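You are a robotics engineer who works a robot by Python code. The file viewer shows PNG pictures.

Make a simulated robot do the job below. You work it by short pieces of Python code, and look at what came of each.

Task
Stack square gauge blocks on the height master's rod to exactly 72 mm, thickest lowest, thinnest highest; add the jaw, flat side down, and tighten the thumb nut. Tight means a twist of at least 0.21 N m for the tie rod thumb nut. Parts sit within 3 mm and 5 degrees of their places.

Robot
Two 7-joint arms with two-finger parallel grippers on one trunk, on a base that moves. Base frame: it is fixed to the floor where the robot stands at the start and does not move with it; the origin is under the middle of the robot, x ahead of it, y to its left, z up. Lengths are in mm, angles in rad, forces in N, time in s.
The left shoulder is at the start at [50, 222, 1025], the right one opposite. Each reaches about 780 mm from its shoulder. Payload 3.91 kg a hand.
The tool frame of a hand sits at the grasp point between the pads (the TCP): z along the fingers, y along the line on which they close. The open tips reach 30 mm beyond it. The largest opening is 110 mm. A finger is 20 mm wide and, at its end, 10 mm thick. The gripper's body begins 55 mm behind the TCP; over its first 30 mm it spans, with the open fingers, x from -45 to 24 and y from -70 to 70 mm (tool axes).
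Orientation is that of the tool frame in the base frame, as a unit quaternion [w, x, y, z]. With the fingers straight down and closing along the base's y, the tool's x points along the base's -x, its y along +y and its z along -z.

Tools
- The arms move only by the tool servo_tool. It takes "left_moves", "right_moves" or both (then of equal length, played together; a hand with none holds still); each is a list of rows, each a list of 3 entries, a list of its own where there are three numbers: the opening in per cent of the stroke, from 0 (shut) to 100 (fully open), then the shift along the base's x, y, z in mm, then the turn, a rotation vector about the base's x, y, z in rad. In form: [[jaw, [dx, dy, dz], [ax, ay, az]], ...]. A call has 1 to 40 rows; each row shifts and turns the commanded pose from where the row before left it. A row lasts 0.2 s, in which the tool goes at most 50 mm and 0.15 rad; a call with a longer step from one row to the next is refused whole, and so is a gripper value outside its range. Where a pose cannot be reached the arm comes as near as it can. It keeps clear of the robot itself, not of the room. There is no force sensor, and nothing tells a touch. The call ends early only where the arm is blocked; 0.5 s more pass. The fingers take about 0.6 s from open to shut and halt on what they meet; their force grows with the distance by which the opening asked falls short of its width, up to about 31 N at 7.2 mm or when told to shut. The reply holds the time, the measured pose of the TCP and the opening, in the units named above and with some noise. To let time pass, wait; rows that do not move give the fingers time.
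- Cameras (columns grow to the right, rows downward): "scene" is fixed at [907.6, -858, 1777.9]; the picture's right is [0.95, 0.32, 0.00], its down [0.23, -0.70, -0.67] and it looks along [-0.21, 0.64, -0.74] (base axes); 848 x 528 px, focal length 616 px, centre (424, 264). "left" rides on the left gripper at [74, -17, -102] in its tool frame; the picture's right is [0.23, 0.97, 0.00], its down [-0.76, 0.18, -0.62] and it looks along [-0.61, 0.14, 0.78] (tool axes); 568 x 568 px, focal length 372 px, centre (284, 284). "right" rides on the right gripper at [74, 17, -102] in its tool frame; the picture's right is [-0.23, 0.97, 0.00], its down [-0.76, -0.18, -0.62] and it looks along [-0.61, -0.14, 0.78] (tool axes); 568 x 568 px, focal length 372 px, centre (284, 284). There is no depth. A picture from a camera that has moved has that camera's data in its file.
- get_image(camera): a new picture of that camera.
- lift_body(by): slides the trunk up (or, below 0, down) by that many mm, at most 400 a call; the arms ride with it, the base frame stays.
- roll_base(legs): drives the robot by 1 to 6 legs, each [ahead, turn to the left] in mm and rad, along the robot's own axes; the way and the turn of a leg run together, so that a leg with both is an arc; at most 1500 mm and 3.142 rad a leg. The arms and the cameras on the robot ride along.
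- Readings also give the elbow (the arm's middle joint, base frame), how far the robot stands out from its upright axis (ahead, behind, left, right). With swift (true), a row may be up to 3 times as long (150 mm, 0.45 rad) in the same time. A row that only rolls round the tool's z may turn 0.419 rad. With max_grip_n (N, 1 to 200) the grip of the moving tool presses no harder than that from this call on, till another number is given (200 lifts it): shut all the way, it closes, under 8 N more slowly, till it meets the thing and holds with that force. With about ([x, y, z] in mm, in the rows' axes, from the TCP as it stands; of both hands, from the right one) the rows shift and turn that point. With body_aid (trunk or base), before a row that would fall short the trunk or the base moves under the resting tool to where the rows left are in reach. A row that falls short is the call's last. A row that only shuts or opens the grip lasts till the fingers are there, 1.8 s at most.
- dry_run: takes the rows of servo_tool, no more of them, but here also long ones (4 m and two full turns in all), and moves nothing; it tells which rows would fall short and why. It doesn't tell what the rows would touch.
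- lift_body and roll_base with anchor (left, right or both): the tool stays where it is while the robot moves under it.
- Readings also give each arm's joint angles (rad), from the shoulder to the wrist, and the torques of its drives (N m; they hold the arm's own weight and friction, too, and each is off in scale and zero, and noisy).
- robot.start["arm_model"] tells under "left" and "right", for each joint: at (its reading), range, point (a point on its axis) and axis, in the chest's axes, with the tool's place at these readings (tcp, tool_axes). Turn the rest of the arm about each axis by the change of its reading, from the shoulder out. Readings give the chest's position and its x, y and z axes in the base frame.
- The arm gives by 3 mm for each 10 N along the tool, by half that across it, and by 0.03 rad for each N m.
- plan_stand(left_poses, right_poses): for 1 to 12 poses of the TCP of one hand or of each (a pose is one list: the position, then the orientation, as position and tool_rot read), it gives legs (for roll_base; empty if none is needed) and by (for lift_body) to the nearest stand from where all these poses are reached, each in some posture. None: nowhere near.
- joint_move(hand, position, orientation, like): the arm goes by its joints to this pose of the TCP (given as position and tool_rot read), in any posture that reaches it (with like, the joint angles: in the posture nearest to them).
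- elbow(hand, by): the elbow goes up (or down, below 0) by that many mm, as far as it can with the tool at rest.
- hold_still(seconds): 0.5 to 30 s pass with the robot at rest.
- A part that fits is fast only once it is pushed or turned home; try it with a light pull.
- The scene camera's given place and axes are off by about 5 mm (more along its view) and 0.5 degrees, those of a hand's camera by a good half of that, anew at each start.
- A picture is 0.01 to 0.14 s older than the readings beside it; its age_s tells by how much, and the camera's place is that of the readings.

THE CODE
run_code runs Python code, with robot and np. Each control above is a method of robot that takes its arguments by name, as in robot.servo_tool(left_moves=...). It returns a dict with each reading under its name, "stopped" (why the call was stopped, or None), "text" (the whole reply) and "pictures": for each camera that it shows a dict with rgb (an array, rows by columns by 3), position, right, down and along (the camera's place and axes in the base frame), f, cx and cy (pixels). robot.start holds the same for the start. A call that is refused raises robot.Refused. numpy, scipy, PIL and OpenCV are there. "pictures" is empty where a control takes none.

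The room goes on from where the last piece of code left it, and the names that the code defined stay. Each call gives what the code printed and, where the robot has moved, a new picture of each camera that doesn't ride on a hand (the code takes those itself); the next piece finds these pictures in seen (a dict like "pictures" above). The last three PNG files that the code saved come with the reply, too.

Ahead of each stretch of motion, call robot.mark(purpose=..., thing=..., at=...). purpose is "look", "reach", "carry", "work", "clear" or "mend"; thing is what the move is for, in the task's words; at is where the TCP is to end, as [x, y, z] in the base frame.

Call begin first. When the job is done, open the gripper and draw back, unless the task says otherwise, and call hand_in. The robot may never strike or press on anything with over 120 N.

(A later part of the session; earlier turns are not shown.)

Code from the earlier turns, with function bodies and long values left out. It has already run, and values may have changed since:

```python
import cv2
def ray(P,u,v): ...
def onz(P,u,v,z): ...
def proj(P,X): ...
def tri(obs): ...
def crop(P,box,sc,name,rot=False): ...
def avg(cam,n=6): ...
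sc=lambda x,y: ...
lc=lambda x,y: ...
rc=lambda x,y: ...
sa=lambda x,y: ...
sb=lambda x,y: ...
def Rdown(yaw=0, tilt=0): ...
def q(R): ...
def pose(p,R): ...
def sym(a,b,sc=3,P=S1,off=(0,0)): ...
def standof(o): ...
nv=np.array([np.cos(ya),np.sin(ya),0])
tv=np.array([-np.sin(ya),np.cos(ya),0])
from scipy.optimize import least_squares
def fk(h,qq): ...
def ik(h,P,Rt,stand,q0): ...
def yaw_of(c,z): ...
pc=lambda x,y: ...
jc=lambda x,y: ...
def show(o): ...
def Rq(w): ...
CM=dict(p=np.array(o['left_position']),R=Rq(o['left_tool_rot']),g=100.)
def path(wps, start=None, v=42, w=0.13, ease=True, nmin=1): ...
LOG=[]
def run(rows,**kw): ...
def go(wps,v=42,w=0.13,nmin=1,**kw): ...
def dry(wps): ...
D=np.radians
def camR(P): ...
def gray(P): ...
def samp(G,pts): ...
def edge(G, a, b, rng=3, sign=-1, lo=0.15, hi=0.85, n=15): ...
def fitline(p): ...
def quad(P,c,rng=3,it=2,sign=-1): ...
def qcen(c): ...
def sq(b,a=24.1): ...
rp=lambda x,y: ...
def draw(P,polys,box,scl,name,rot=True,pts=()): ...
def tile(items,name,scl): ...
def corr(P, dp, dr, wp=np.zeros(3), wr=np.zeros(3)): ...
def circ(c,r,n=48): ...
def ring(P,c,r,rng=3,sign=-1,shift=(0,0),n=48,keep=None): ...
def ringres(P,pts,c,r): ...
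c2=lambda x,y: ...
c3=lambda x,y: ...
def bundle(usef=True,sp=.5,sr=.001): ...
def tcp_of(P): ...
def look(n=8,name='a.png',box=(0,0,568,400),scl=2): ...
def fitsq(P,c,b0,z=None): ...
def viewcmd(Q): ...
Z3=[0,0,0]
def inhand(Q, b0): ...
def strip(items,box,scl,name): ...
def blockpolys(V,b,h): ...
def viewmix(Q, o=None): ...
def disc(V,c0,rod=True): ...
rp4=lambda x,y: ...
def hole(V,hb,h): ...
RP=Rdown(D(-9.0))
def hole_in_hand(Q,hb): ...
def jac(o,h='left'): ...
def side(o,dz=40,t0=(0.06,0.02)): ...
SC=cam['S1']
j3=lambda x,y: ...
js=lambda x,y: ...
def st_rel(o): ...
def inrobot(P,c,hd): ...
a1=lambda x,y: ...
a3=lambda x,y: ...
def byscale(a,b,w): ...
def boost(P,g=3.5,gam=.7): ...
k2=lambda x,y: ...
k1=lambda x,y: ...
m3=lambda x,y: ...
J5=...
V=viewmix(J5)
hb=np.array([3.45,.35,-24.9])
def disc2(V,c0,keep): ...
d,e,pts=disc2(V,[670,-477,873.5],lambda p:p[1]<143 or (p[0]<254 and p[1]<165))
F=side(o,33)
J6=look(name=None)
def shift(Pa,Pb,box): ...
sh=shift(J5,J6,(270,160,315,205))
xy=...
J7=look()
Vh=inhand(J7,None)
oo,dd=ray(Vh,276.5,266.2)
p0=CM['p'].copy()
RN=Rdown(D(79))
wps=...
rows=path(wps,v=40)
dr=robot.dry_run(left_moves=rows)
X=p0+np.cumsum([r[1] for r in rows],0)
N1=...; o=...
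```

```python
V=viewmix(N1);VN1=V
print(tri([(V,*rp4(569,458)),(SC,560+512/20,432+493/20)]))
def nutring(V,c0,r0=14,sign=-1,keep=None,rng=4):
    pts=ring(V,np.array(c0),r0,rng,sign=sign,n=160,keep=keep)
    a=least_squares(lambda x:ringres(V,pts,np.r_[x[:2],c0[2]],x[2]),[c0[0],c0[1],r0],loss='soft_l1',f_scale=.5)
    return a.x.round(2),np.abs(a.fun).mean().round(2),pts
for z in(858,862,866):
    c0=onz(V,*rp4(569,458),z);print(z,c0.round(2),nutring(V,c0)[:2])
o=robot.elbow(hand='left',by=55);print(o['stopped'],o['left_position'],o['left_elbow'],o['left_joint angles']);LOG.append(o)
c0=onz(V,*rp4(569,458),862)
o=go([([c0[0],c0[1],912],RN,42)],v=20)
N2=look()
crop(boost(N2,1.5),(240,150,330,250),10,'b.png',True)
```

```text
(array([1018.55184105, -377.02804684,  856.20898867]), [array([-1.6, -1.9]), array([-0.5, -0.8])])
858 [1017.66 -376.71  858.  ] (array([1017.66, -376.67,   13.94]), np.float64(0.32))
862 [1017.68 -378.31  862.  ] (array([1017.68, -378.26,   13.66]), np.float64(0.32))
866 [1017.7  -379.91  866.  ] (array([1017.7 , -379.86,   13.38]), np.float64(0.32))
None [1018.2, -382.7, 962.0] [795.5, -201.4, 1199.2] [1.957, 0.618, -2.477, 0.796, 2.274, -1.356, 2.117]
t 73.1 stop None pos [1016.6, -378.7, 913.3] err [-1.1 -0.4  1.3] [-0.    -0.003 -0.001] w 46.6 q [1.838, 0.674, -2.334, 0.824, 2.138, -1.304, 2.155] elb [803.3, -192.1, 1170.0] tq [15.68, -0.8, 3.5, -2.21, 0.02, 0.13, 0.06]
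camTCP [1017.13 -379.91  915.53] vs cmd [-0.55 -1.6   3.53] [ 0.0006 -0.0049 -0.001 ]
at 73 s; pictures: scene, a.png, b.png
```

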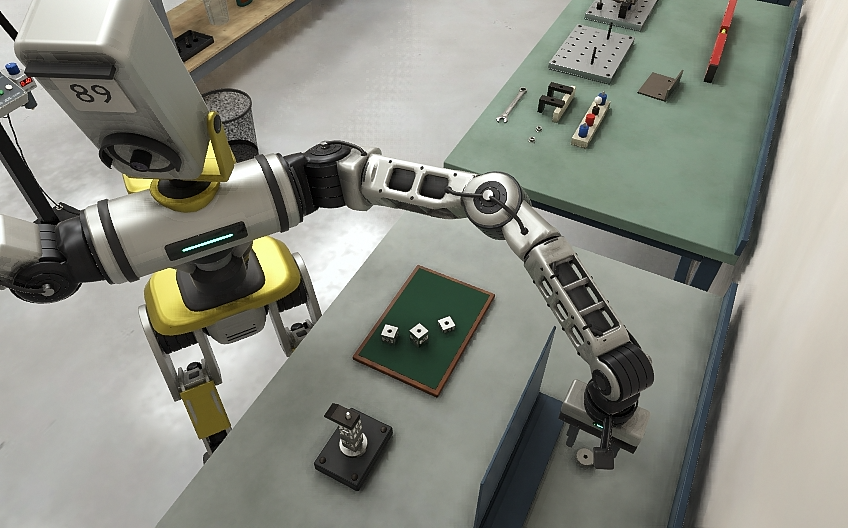

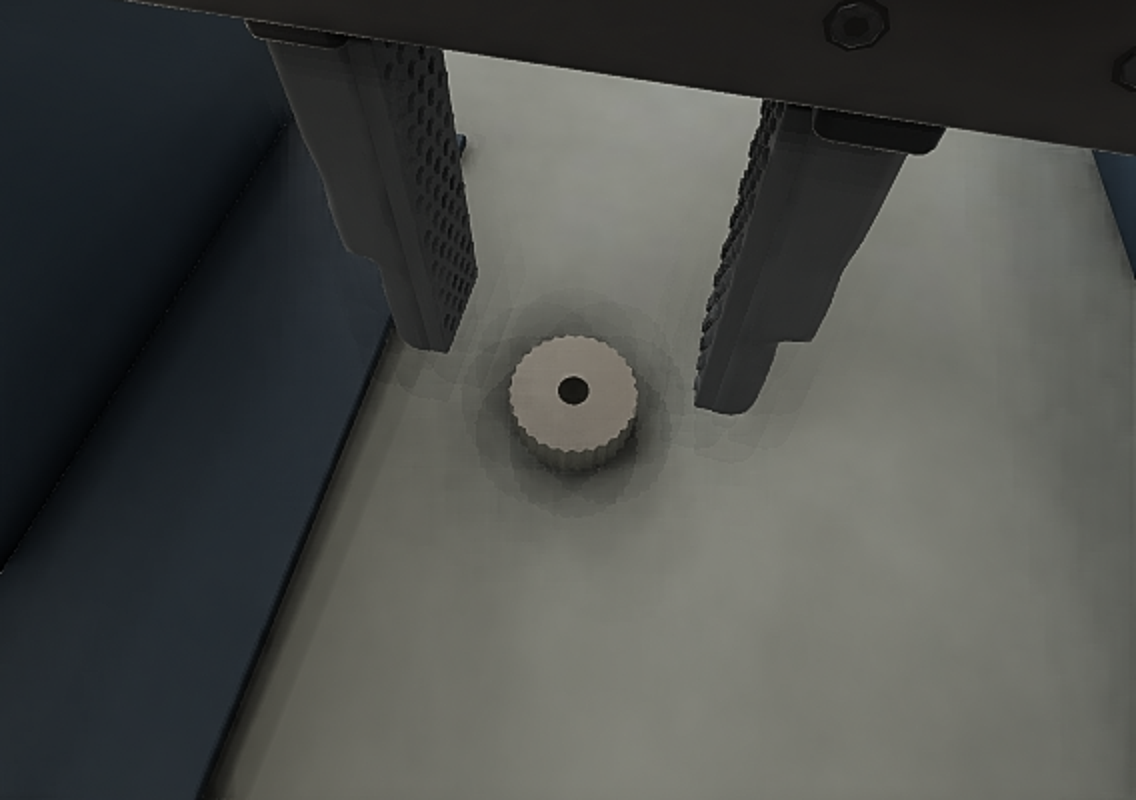

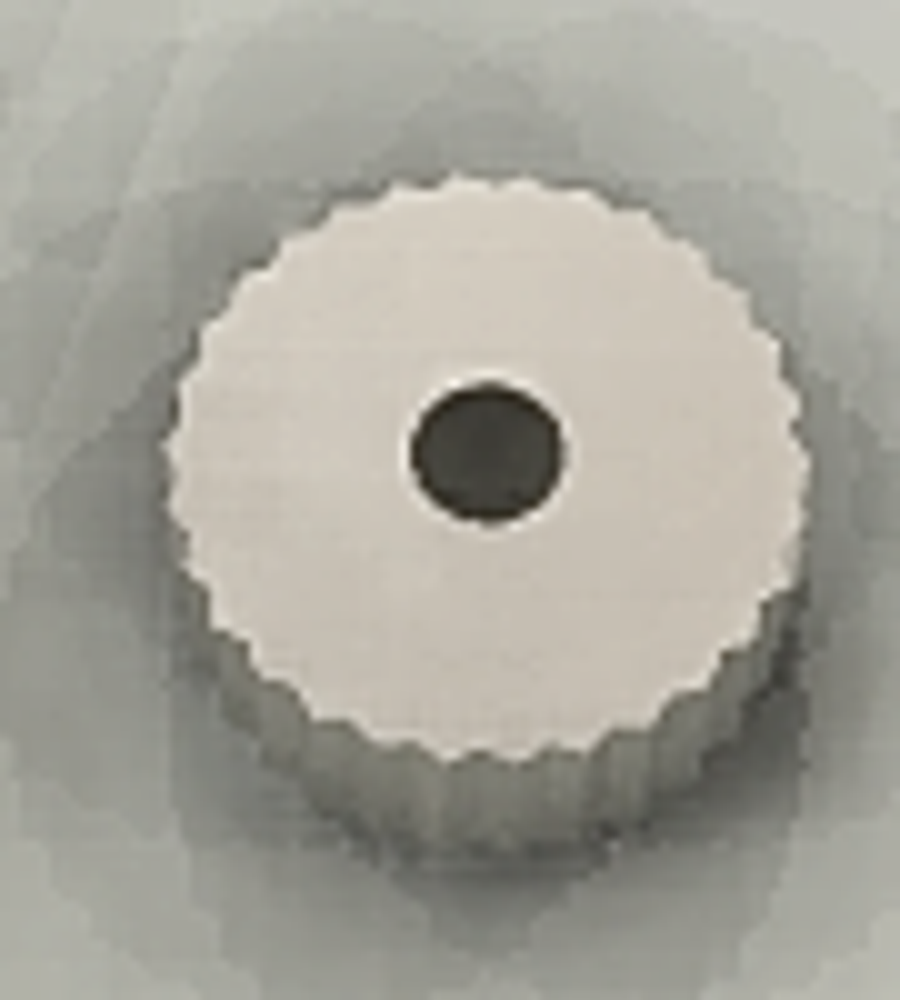

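```python
VN2=viewmix(N2)
def holec(V,c0,r=3.2):
    pts=ring(V,np.array(c0),r,3,sign=1,n=40);a=least_squares(lambda x:ringres(V,pts,np.r_[x[:2],c0[2]],x[2]),[c0[0],c0[1],r],loss='soft_l1',f_scale=.3)
    return np.r_[a.x[:2],c0[2]],a.x[2],np.abs(a.fun).mean()
h1=holec(VN1,onz(VN1,*rp4(569,458),862));h2=holec(VN2,onz(VN2,330-48.8,250-45.3,862));print(h1,h2)
u1=proj(VN1,h1[0]);u2=proj(VN2,h2[0])
print(tri([(VN1,*u1),(VN2,*u2)]));print(tri([(N1,*u1),(N2,*u2)]))
for z in(858,860,862,864,866):
    c1=onz(VN1,*u1,z);c2=onz(VN2,*u2,z);print(z,c2.round(2),nutring(VN1,c1,13.6,rng=2.5)[0][2],nutring(VN2,c2,13.6,rng=2.5)[0][2])
c2=onz(VN2,*u2,862)
draw(boost(VN2,1.8),[proj(VN2,circ(c2-[0,0,dz],r)) for dz,r in((0,13.7),(12,13.7),(15.5,13.7))],(240,150,330,250),10,'b.png')
```

```text
(array([1017.66537393, -378.23379598,  862.        ]), np.float64(3.3263532318143243), np.float64(0.07807809040172435)) (array([1017.08174893, -379.92855797,  862.        ]), np.float64(3.292387943229521), np.float64(0.08385776008571855))
(array([1017.3019572 , -371.31105683,  844.71483814]), [array([0.4, 0. ]), array([-0.5, -0. ])])
(array([1016.9400454 , -376.06721778,  854.60040284]), [array([0.7, 0.1]), array([-0.8, -0.1])])
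858 [1017.07 -377.93  858.  ] 13.94 13.94
860 [1017.08 -378.93  860.  ] 13.8 13.75
862 [1017.08 -379.93  862.  ] 13.65 13.57
864 [1017.09 -380.93  864.  ] 13.51 13.38
866 [1017.09 -381.93  866.  ] 13.37 13.2
at 73 s; pictures: b.png
```

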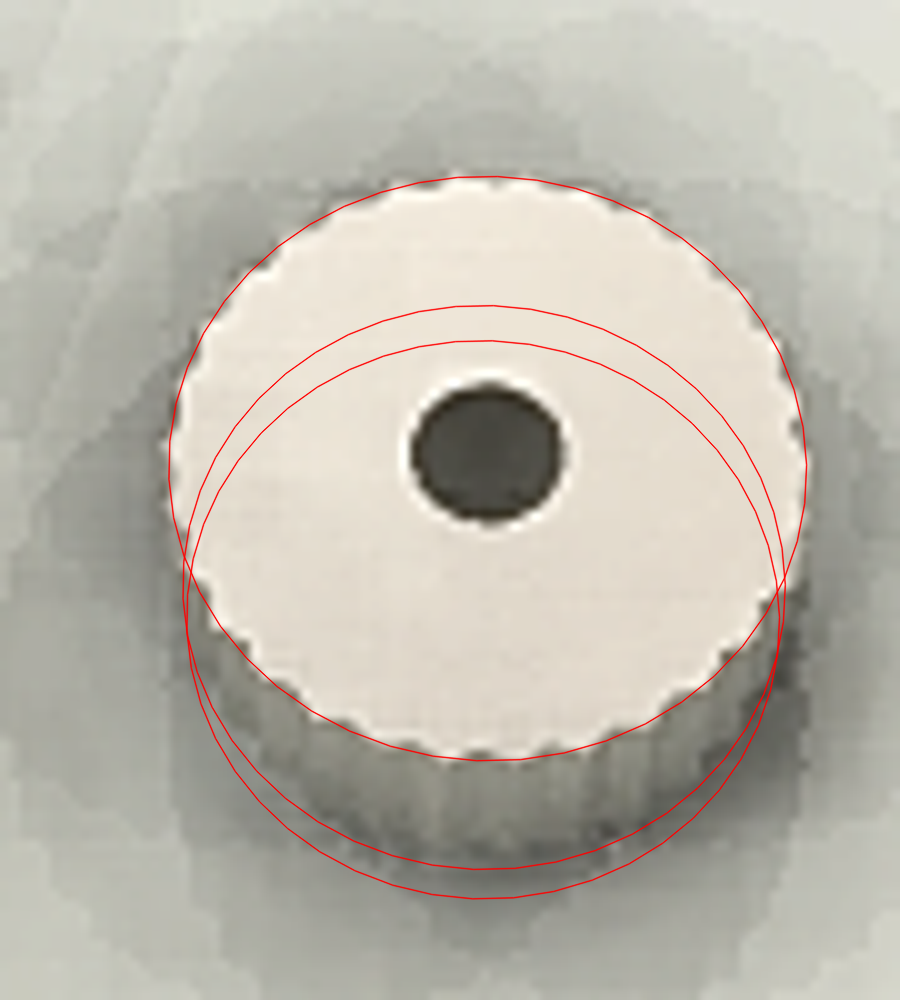

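```python
o=go([([1017.1,-378.0,877.8],RN,42)],v=14)
N3=look()
VN3=viewmix(N3);Vh=inhand(N3,None)
h3=holec(VN3,onz(VN3,*proj(VN3,[1017.1,-378,858]),858));print(h3);u3=proj(VN3,h3[0])
print(tri([(VN2,*u2),(VN3,*u3)]),tri([(N1,*u1),(N2,*u2),(N3,*u3)]))
for z in(-18,-19,-20,-21,-22):
    c=onz(Vh,*u3,z);print(z,c.round(2),nutring(Vh,c,13.9,rng=2.5)[:2],holec(Vh,c)[1].round(3))
crop(boost(N3,1.5),(225,180,335,295),9,'b.png',True)
```

```text
t 74.3 stop None pos [1016.2, -377.3, 879.9] err [-0.9  0.7  2.1] [-0.    -0.003 -0.001] w 46.3 q [1.723, 0.696, -2.196, 0.812, 2.03, -1.283, 2.175] elb [809.5, -190.4, 1141.9] tq [14.22, -1.49, 3.48, -1.73, 0.31, 0.09, 0.01]
camTCP [1016.25 -379.13  880.09] vs cmd [-0.85 -1.13  2.29] [ 0.0014 -0.0042 -0.0009]
(array([1017.35396329, -378.07141883,  858.        ]), np.float64(3.391172280240665), np.float64(0.10235517379262746))
(array([1017.21353821, -377.5121656 ,  857.14321509]), [array([-0.3, -0. ]), array([0.4, 0. ])]) (array([1016.81023775, -377.01664545,  856.79968133]), [array([ 0.9, -0.1]), array([-0.5,  0.2]), array([-0.7, -0.2])])
-18 [ -1.18  -0.42 -18.  ] (array([-1.18, -0.41, 13.73]), np.float64(0.49)) 3.339
-19 [ -0.55  -0.3  -19.  ] (array([-0.55, -0.29, 13.85]), np.float64(0.49)) 3.366
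-20 [  0.08  -0.17 -20.  ] (array([ 0.08, -0.17, 13.97]), np.float64(0.49)) 3.395
-21 [  0.71  -0.05 -21.  ] (array([ 0.71, -0.04, 14.09]), np.float64(0.49)) 3.426
-22 [  1.34   0.07 -22.  ] (array([ 1.34,  0.08, 14.2 ]), np.float64(0.49)) 3.455
at 74 s; pictures: scene, a.png, b.png
```

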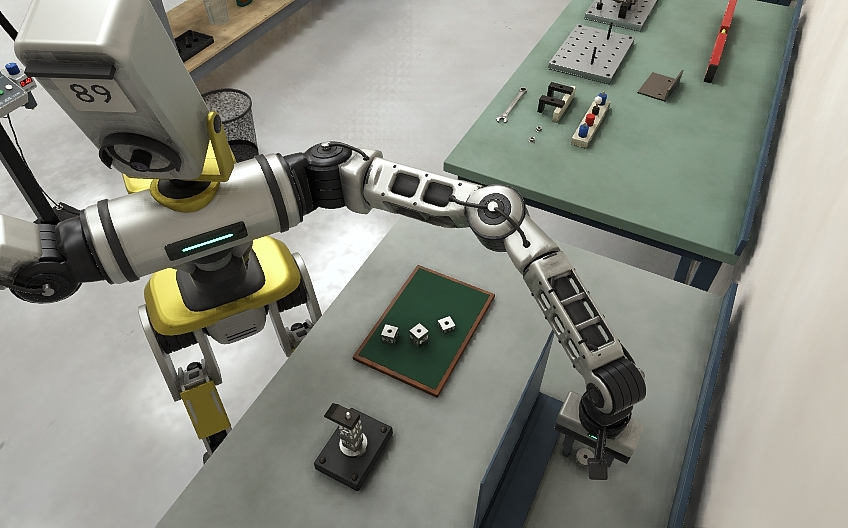

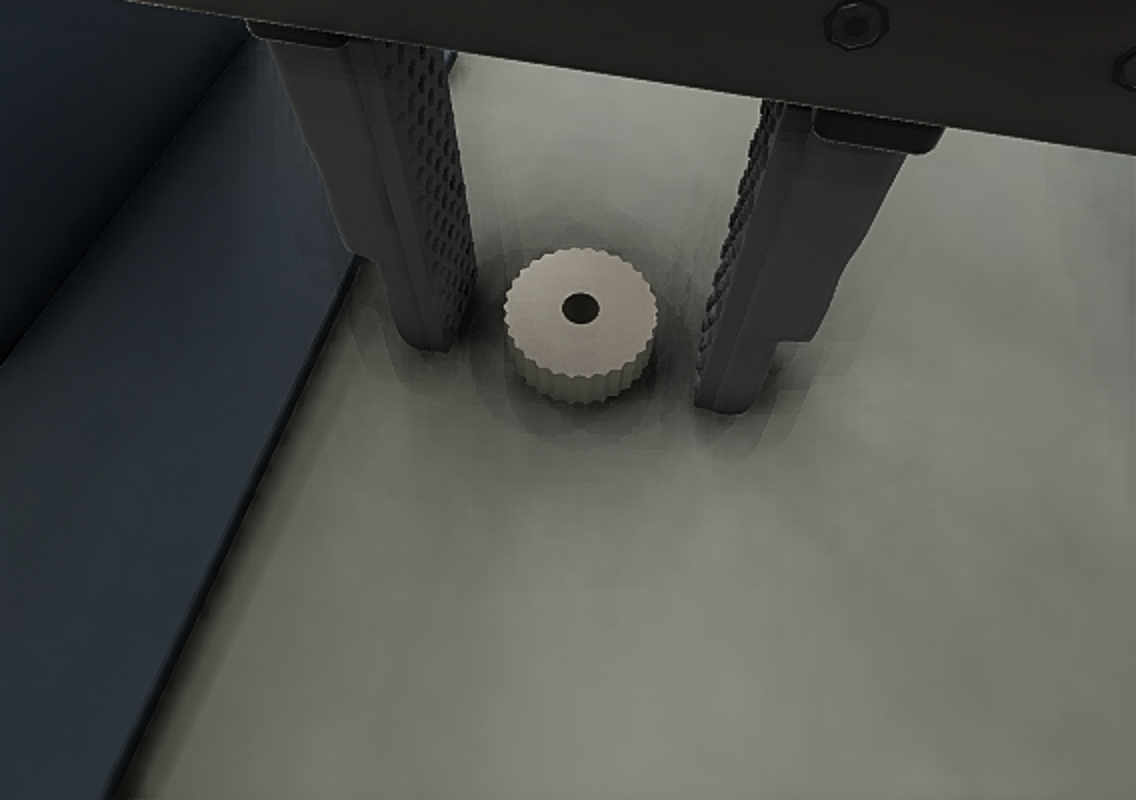

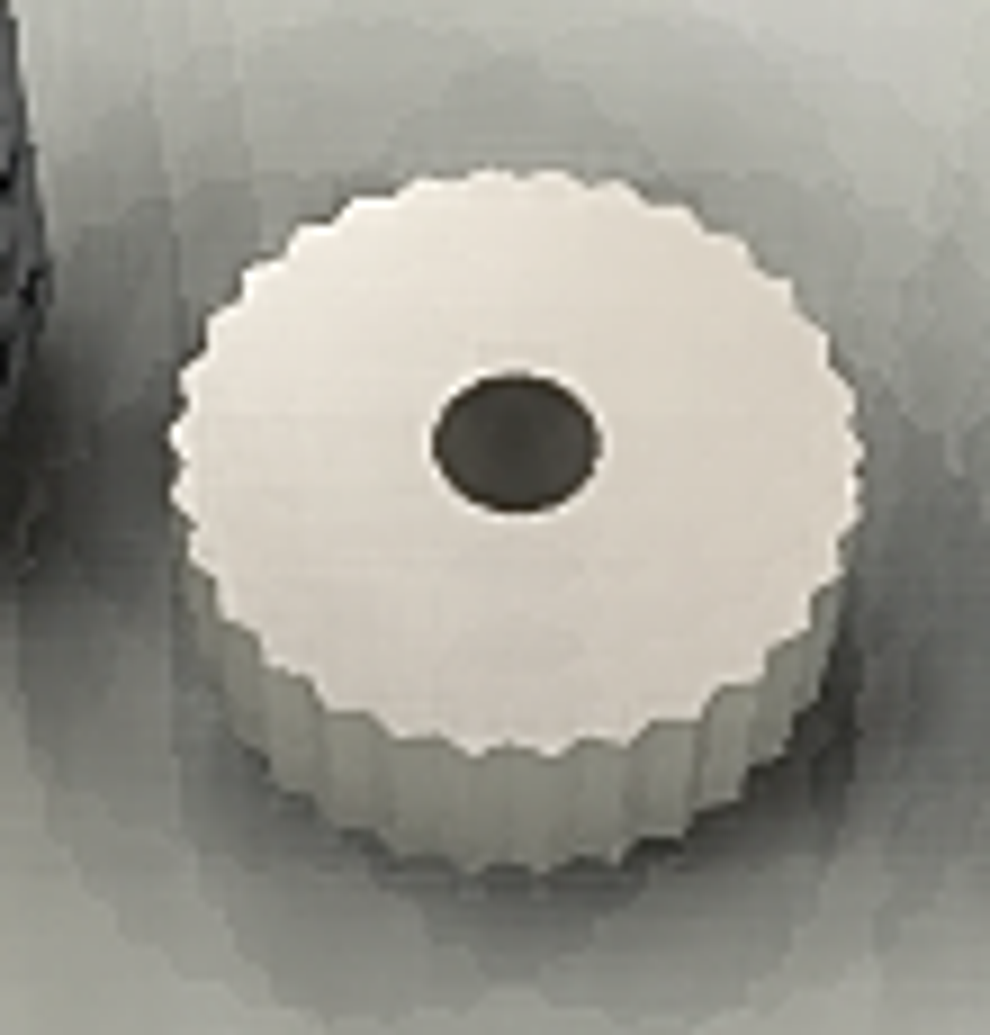

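```python
o=run([[0,Z3,Z3]])
N4=look(name=None);Vh=inhand(N4,None);print(holec(Vh,np.array([0,.25,-20.]),3.4))
p0=CM['p'].copy();RS=Rdown(D(43))
wps=[([p0[0],p0[1],1030],RN,0),([1008,-381,1095],RN,0),([920,-402,1112],Rdown(D(68)),0),([760,-452,1090],Rdown(D(50)),0),([670.3,-477.3,1034],RS,0)]
rows=path(wps,v=38);dr=robot.dry_run(left_moves=rows);print(len(rows),dr['text'])
X=p0+np.cumsum([r[1] for r in rows],0);print(np.c_[X@nv,X@tv,X[:,2]].round().tolist())
if 'every row is in reach' in dr['text'] and 25<o['left_width']<30:
    robot.mark(purpose='carry',thing='thumb nut',at=[670,-477,1000])
    o=run(rows)
    N5=look();Vh=inhand(N5,None);print(holec(Vh,np.array([0,.25,-20.]),3.4))
    crop(boost(N5,1.3),(215,100,345,290),6,'b.png',True)
```

```text
t 74.8 stop None pos [1015.8, -377.6, 879.9] err [-1.3  0.4  2.1] [ 0.001 -0.004 -0.003] w 26.8 q [1.723, 0.696, -2.194, 0.812, 2.03, -1.283, 2.175] elb [809.5, -190.4, 1141.9] tq [13.29, -0.43, 3.27, -1.37, 0.24, 0.14, 0.07]
camTCP [1015.91 -379.46  879.99] vs cmd [-1.19 -1.46  2.19] [ 0.     -0.0032 -0.0017]
(array([  0.56159019,   0.46024846, -20.        ]), np.float64(3.3988708697454357), np.float64(0.11521953314149222))
17 every row is in reach
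[[1062.0, -224.0, 898.0], [1062.0, -224.0, 935.0], [1062.0, -224.0, 972.0], [1062.0, -224.0, 1008.0], [1061.0, -224.0, 1047.0], [1056.0, -227.0, 1087.0], [1041.0, -233.0, 1102.0], [1004.0, -248.0, 1110.0], [965.0, -264.0, 1112.0], [932.0, -279.0, 1110.0], [899.0, -295.0, 1107.0], [865.0, -312.0, 1101.0], [833.0, -328.0, 1094.0], [803.0, -342.0, 1085.0], [774.0, -355.0, 1067.0], [746.0, -368.0, 1045.0], [733.0, -373.0, 1034.0]]
t 78.6 stop None pos [670.0, -476.1, 1034.4] err [-0.3  1.2  0.4] [ 0.001 -0.002 -0.003] w 26.8 q [2.199, 0.534, -1.969, 1.88, 2.068, -1.382, 2.723] elb [761.3, -207.5, 1268.7] tq [11.45, 0.58, 5.61, -2.39, 0.15, 0.08, 0.01]
camTCP [ 669.29 -478.13 1035.12] vs cmd [-1.01 -0.83  1.12] [-0.0003 -0.0034 -0.004 ]
(array([  0.56009048,   0.4716313 , -20.        ]), np.float64(3.41919203351307), np.float64(0.11624836880552394))
at 79 s; pictures: scene, a.png, b.png
```

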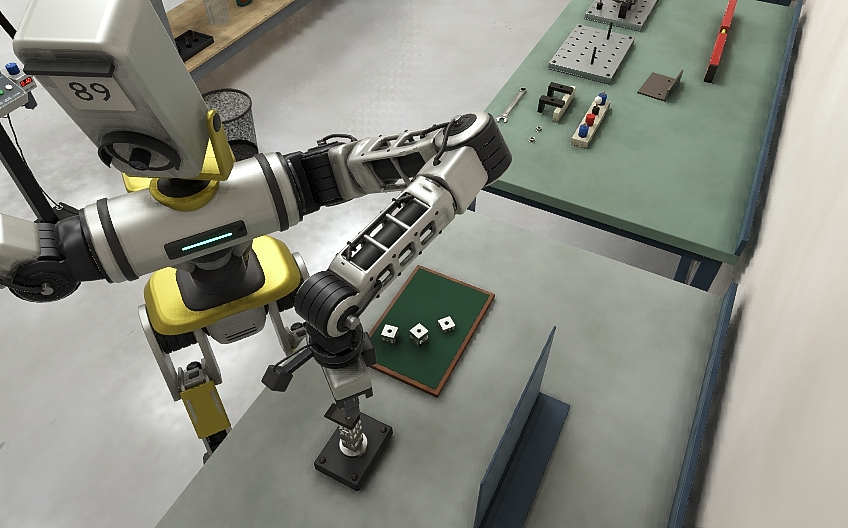

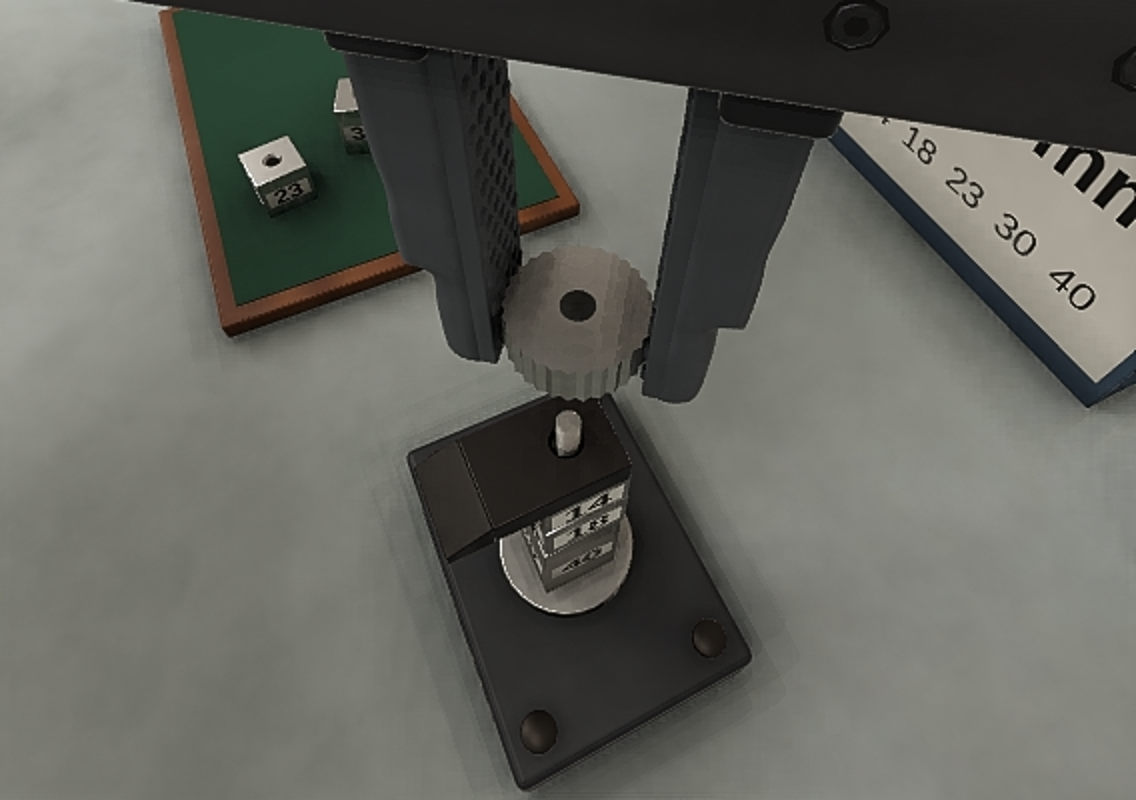

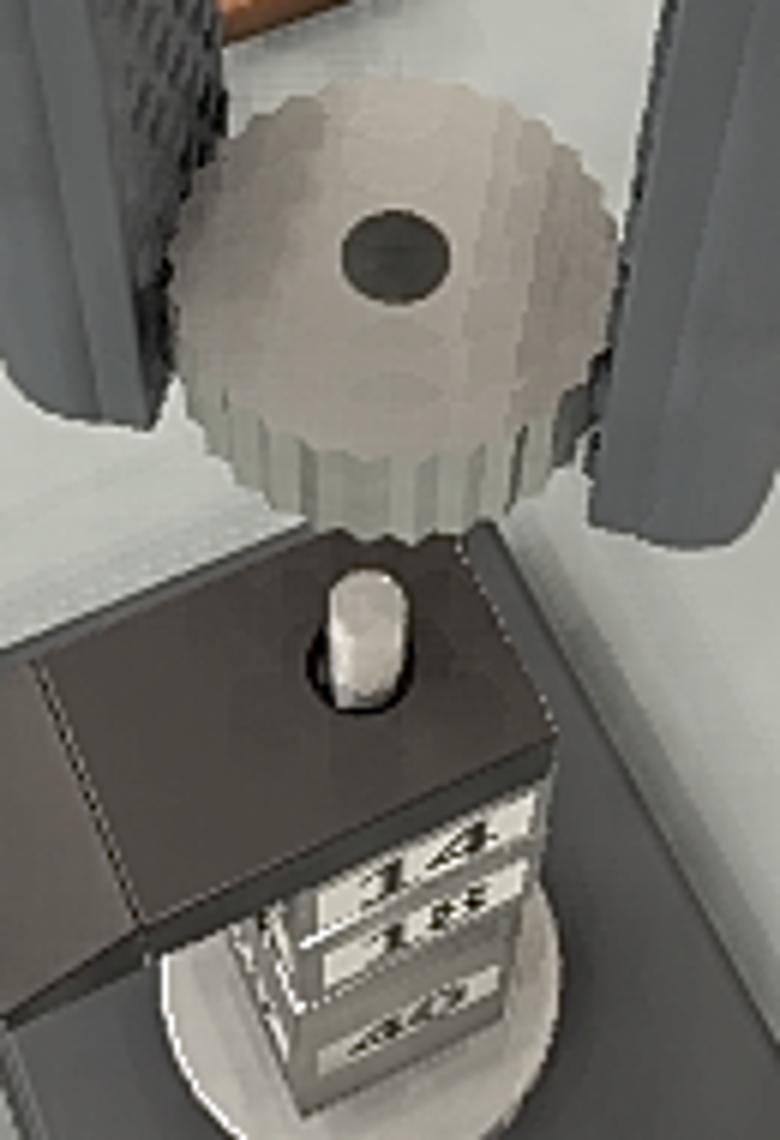

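```python
V=viewmix(N5);hb=np.array([.5,.45,-20]);print('hole',hole(V,hb,13).round(2))
d,e,pts=disc2(V,[670,-477,873.5],lambda p:p[1]<126 or (p[0]<254 and p[1]<140));print(d,e)
crop(N5,(265,165,305,205),24,'a.png',True)
draw(V,[proj(V,circ([d[0],d[1],d[2]+93.6],2.1)),proj(V,circ([d[0],d[1],d[2]+80],4.5))],(265,165,305,205),24,'b.png')
```

```text
hole [ 670.45 -476.62 1001.  ]
[ 668.34 -476.73  873.61] 0.14
at 79 s; pictures: a.png, b.png
```

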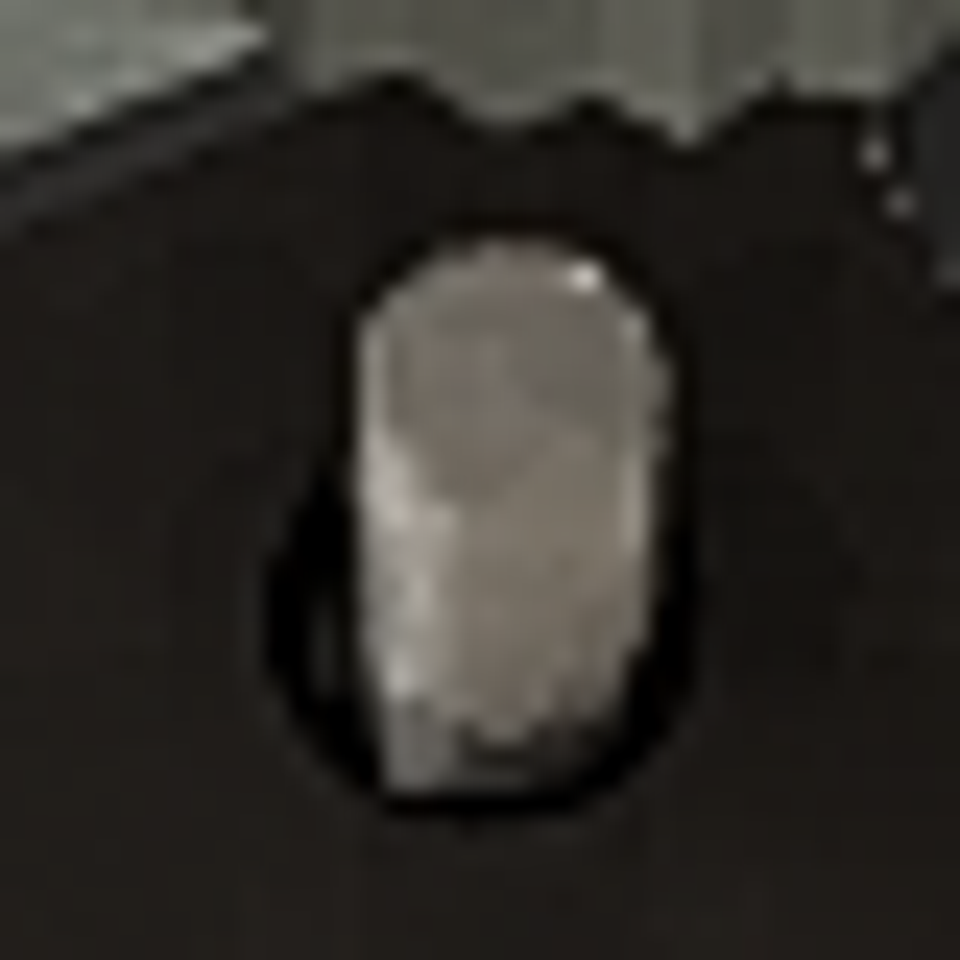

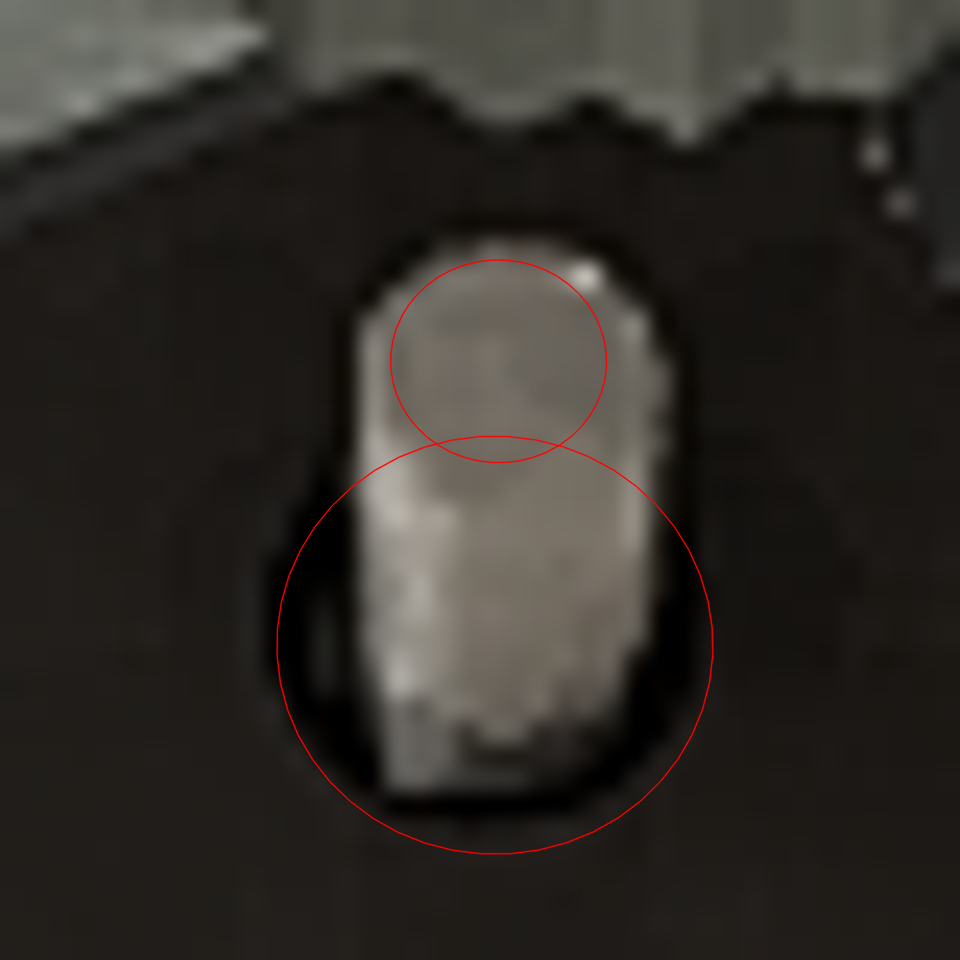

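```python
xy=CM['p'][:2]+[-1.6,-.1]
o=run(path([([*xy,1005],RS,0)],v=12)+[[0,[0,0,-2.],Z3]]*4+[[0,[0,0,-1.],Z3]]);print(side(o,30))
N6=look();Vh=inhand(N6,None);print(holec(Vh,np.array([.5,.45,-20.]),3.4))
V=viewmix(N6);d,e,pts=disc2(V,[668.5,-477,873.],lambda p:p[1]<160 );print(d,e)
draw(boost(V,1.3),[],(215,110,345,290),6,'b.png',pts=pts)
```

```text
t 80.7 stop None pos [669.4, -476.2, 996.8] err [0.7 1.2 0.8] [-0.002 -0.005 -0.003] w 26.8 q [2.135, 0.529, -2.007, 1.922, 1.988, -1.306, 2.765] elb [770.3, -213.5, 1253.8] tq [11.52, -0.49, 5.7, -1.32, 0.32, 0.56, 0.1]
[2.2 1.7]
camTCP [ 668.8  -477.46  996.28] vs cmd [ 0.1  -0.06  0.28] [-0.0008 -0.0031 -0.0014]
(array([  0.56064788,   0.46252611, -20.        ]), np.float64(3.417678223260205), np.float64(0.08890345274150571))
[ 668.29 -477.49  874.05] 0.13
at 81 s; pictures: scene, a.png, b.png
```

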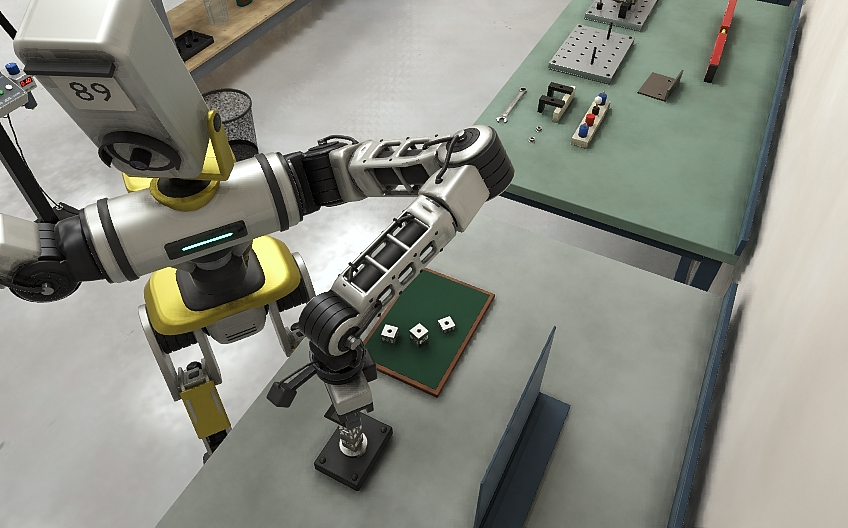

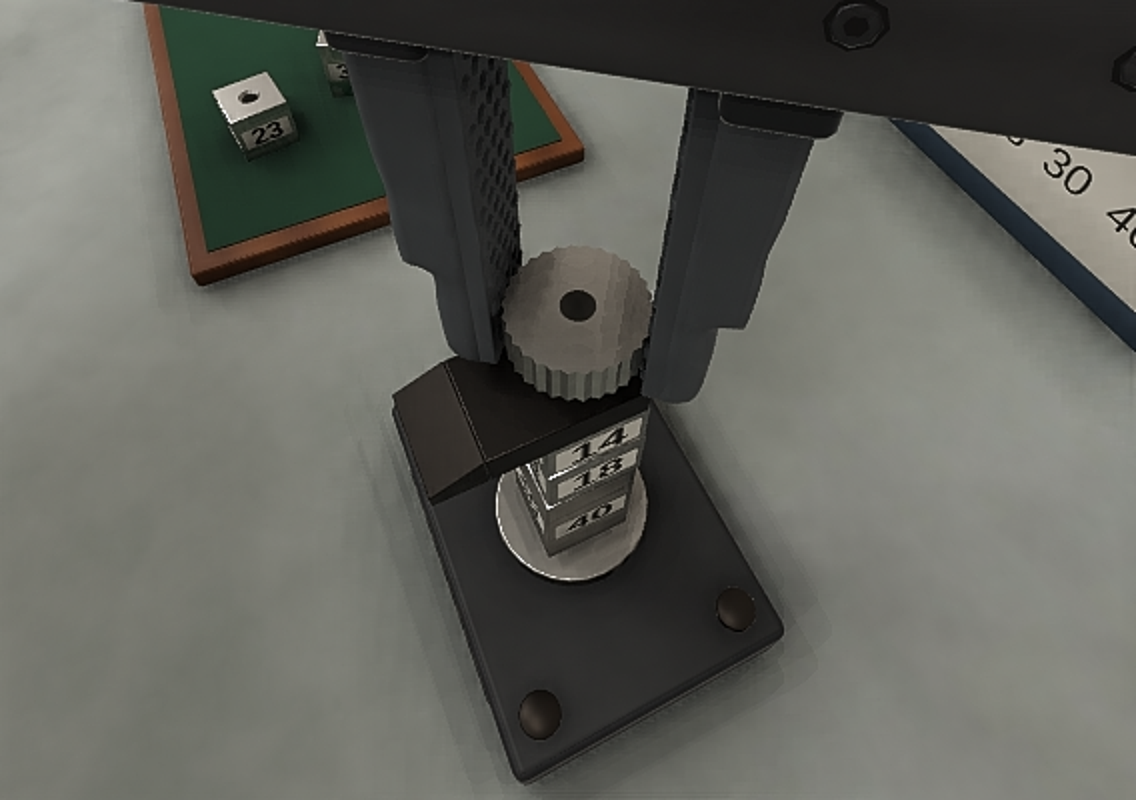

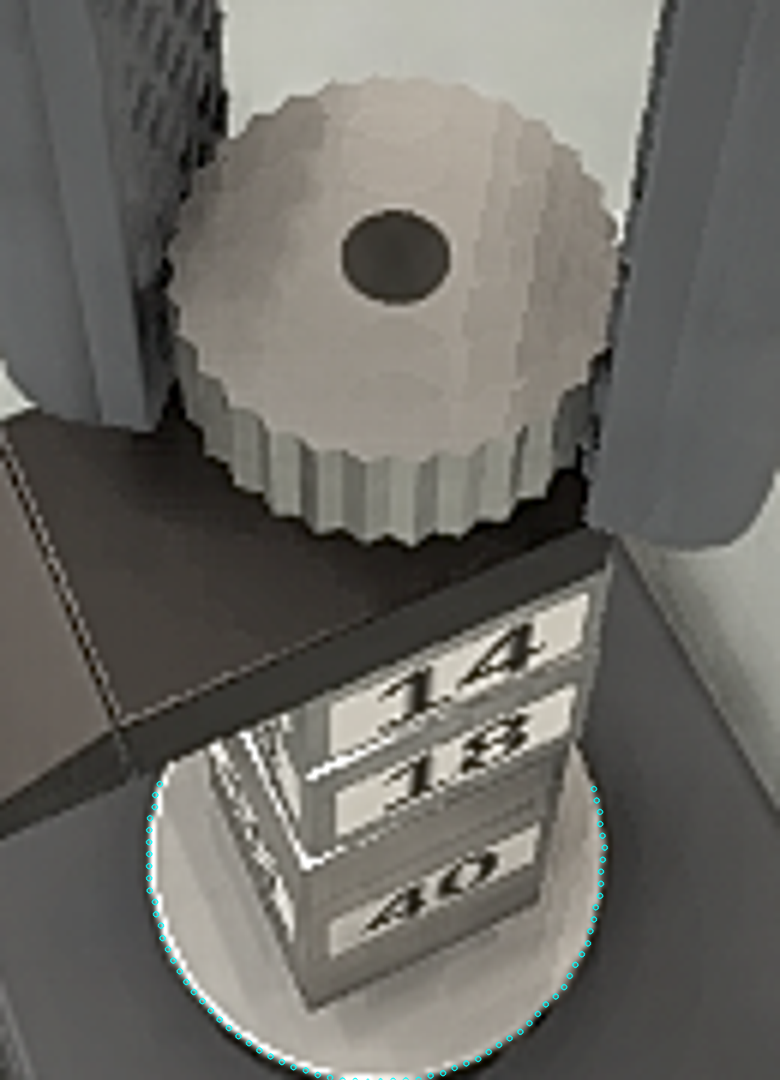

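```python
o=run([[0,[.35,.3,-1.5],Z3],[0,[0,0,-1.5],Z3]]);print(side(o,30))
N7=look();Vh=inhand(N7,None);print(holec(Vh,np.array([.5,.45,-20.]),3.4))
def discH(Q,keep,c0):
    Vh=inhand(Q,None);return disc2(Vh,c0,keep)[:2]
print(discH(N6,lambda p:p[1]<160,[0,0,-122]),discH(N7,lambda p:p[1]<160,[0,0,-120]))
```

```text
t 81.4 stop None pos [666.9, -477.1, 993.8] err [-2.1  0.   0.8] [-0.002 -0.005 -0.003] w 26.8 q [2.128, 0.531, -2.011, 1.925, 1.979, -1.299, 2.766] elb [770.8, -217.9, 1255.9] tq [12.18, -1.1, 6.27, -1.37, 0.43, 0.55, 0.11]
[2.6 1.4]
camTCP [ 667.73 -476.83  993.26] vs cmd [-1.32  0.27  0.26] [-0.0004 -0.0044 -0.0014]
(array([  0.59438327,   0.44988961, -20.        ]), np.float64(3.4049271876478846), np.float64(0.10742640456999544))
(array([  -0.6 ,    0.68, -121.93]), np.float64(0.12)) (array([  -0.84,    0.49, -119.01]), np.float64(0.13))
at 81 s; pictures: scene, a.png
```

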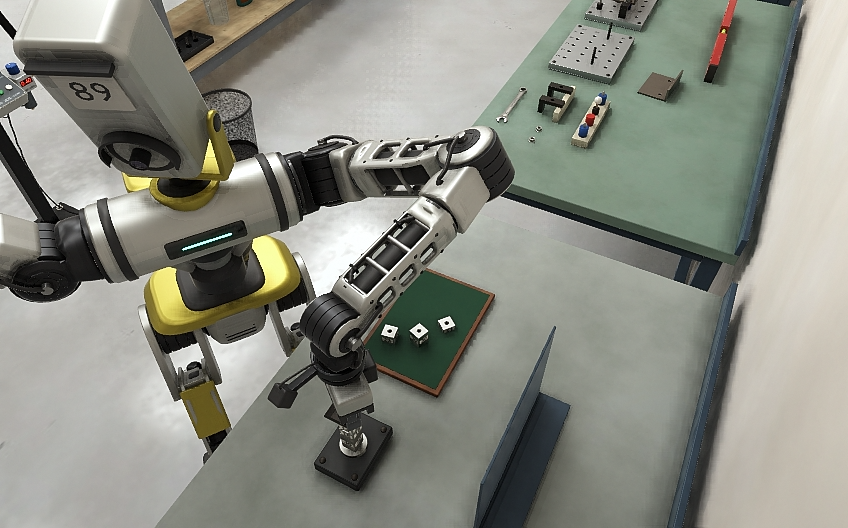

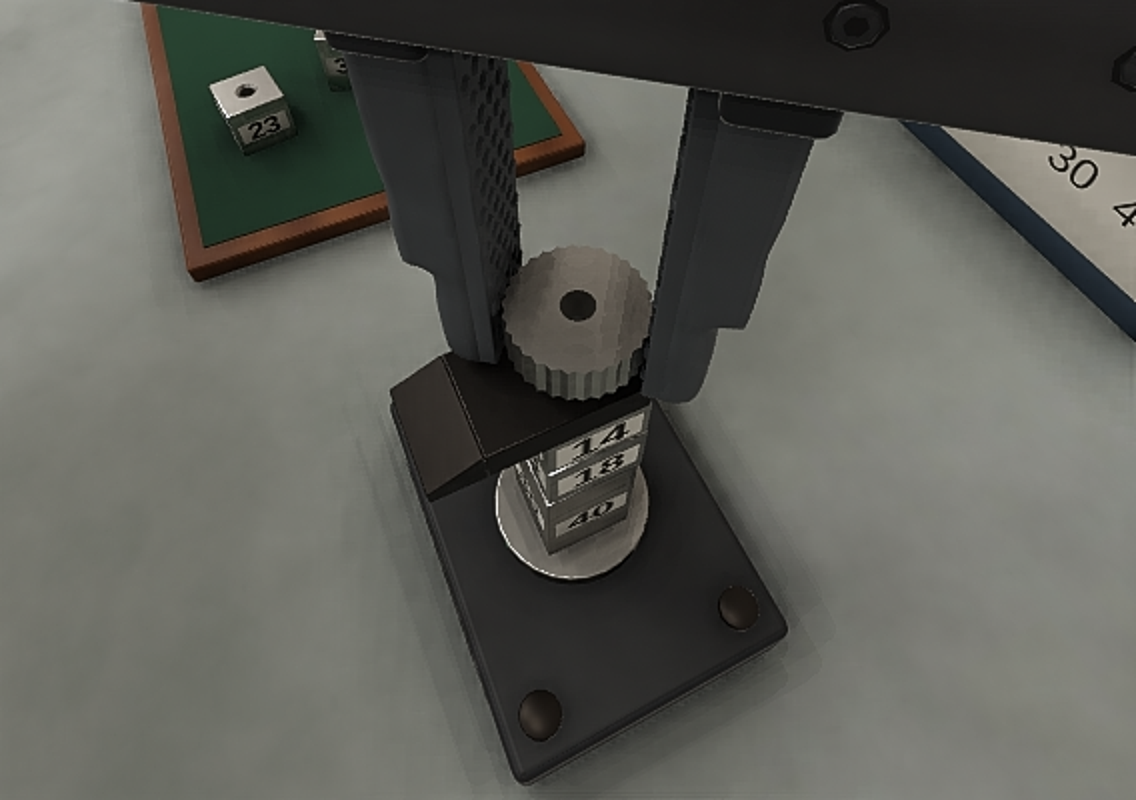

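```python
o=run([[0,[.4,.2,-1.5],Z3],[0,[0,0,-1.5],Z3]]);print(side(o,30))
N8=look();Vh=inhand(N8,None);print(holec(Vh,np.array([.5,.45,-20.]),3.4))
print(discH(N8,lambda p:p[1]<160,[-.8,.5,-117]))
```

```text
t 82.0 stop None pos [666.9, -477.1, 993.8] err [-2.5 -0.2  3.8] [-0.002 -0.005 -0.003] w 26.8 q [2.128, 0.531, -2.011, 1.925, 1.979, -1.299, 2.766] elb [770.8, -217.9, 1255.9] tq [9.29, -0.92, 4.94, -0.98, 0.31, 0.75, 0.07]
[2.5 2.5]
camTCP [ 667.78 -476.78  993.25] vs cmd [-1.67  0.12  3.25] [-0.0009 -0.0049 -0.0014]
(array([  0.59544163,   0.44889431, -20.        ]), np.float64(3.404813204961453), np.float64(0.10940137884125627))
(array([  -0.93,    0.55, -118.8 ]), np.float64(0.14))
at 82 s; pictures: scene, a.png
```

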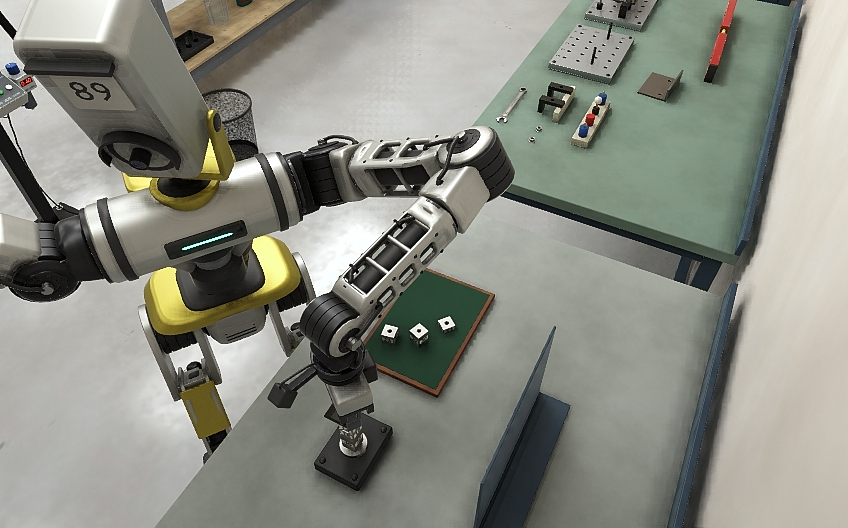

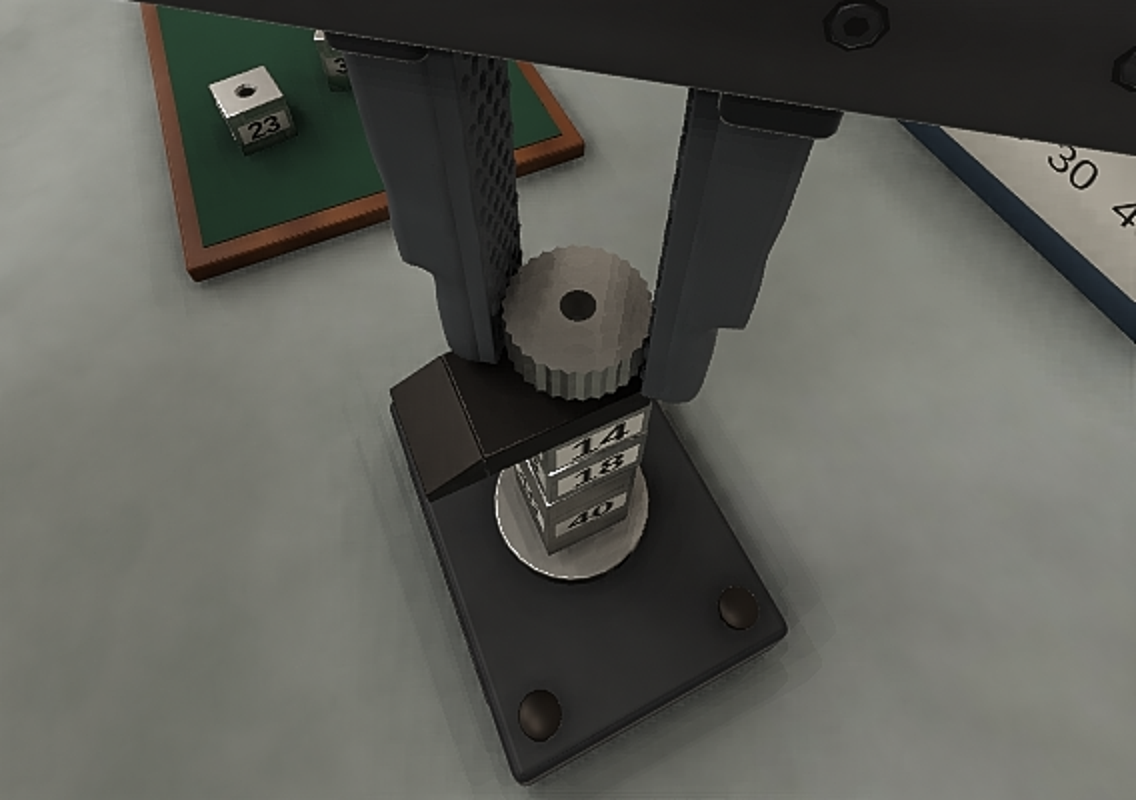

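```python
robot.mark(purpose='work',thing='thumb nut',at=[669,-477,988])
def turn(a,dz=0,g=0,step=.4,dxy=(0,0),**kw):
    n=int(np.ceil(abs(a)/step-1e-9));rows=[[g,Z3,[0,0,a/n]] for i in range(n)]
    if dz or dxy[0] or dxy[1]: rows=[[g,[dxy[0],dxy[1],dz],Z3]]+rows
    o=run(rows,**kw);print([l for l in o['text'].split('\n') if 'allow' in l],side(o,25));return o
o=turn(-2.8)
N9=look();Vh=inhand(N9,None);print(holec(Vh,np.array([.5,.45,-20.]),3.4))
```

```text
t 83.8 stop None pos [665.8, -478.9, 993.9] err [-3.6 -2.   3.9] [-0.007  0.003  0.002] w 26.8 q [1.908, 0.586, -1.747, 1.92, 1.838, -1.484, 0.037] elb [793.2, -217.8, 1201.7] tq [10.41, 2.2, 3.28, -0.52, -0.13, -1.31, -0.02]
["left joints allow a turn about the tool's z of: [2.967, -3.316]"] [-3.8 -5. ]
camTCP [ 668.22 -480.57  993.51] vs cmd [-1.23 -3.67  3.51] [-0.0048  0.0026  0.0017]
(array([  0.74097012,   0.46978829, -20.        ]), np.float64(3.389468402697847), np.float64(0.1082197600439766))
at 84 s; pictures: scene, a.png
```

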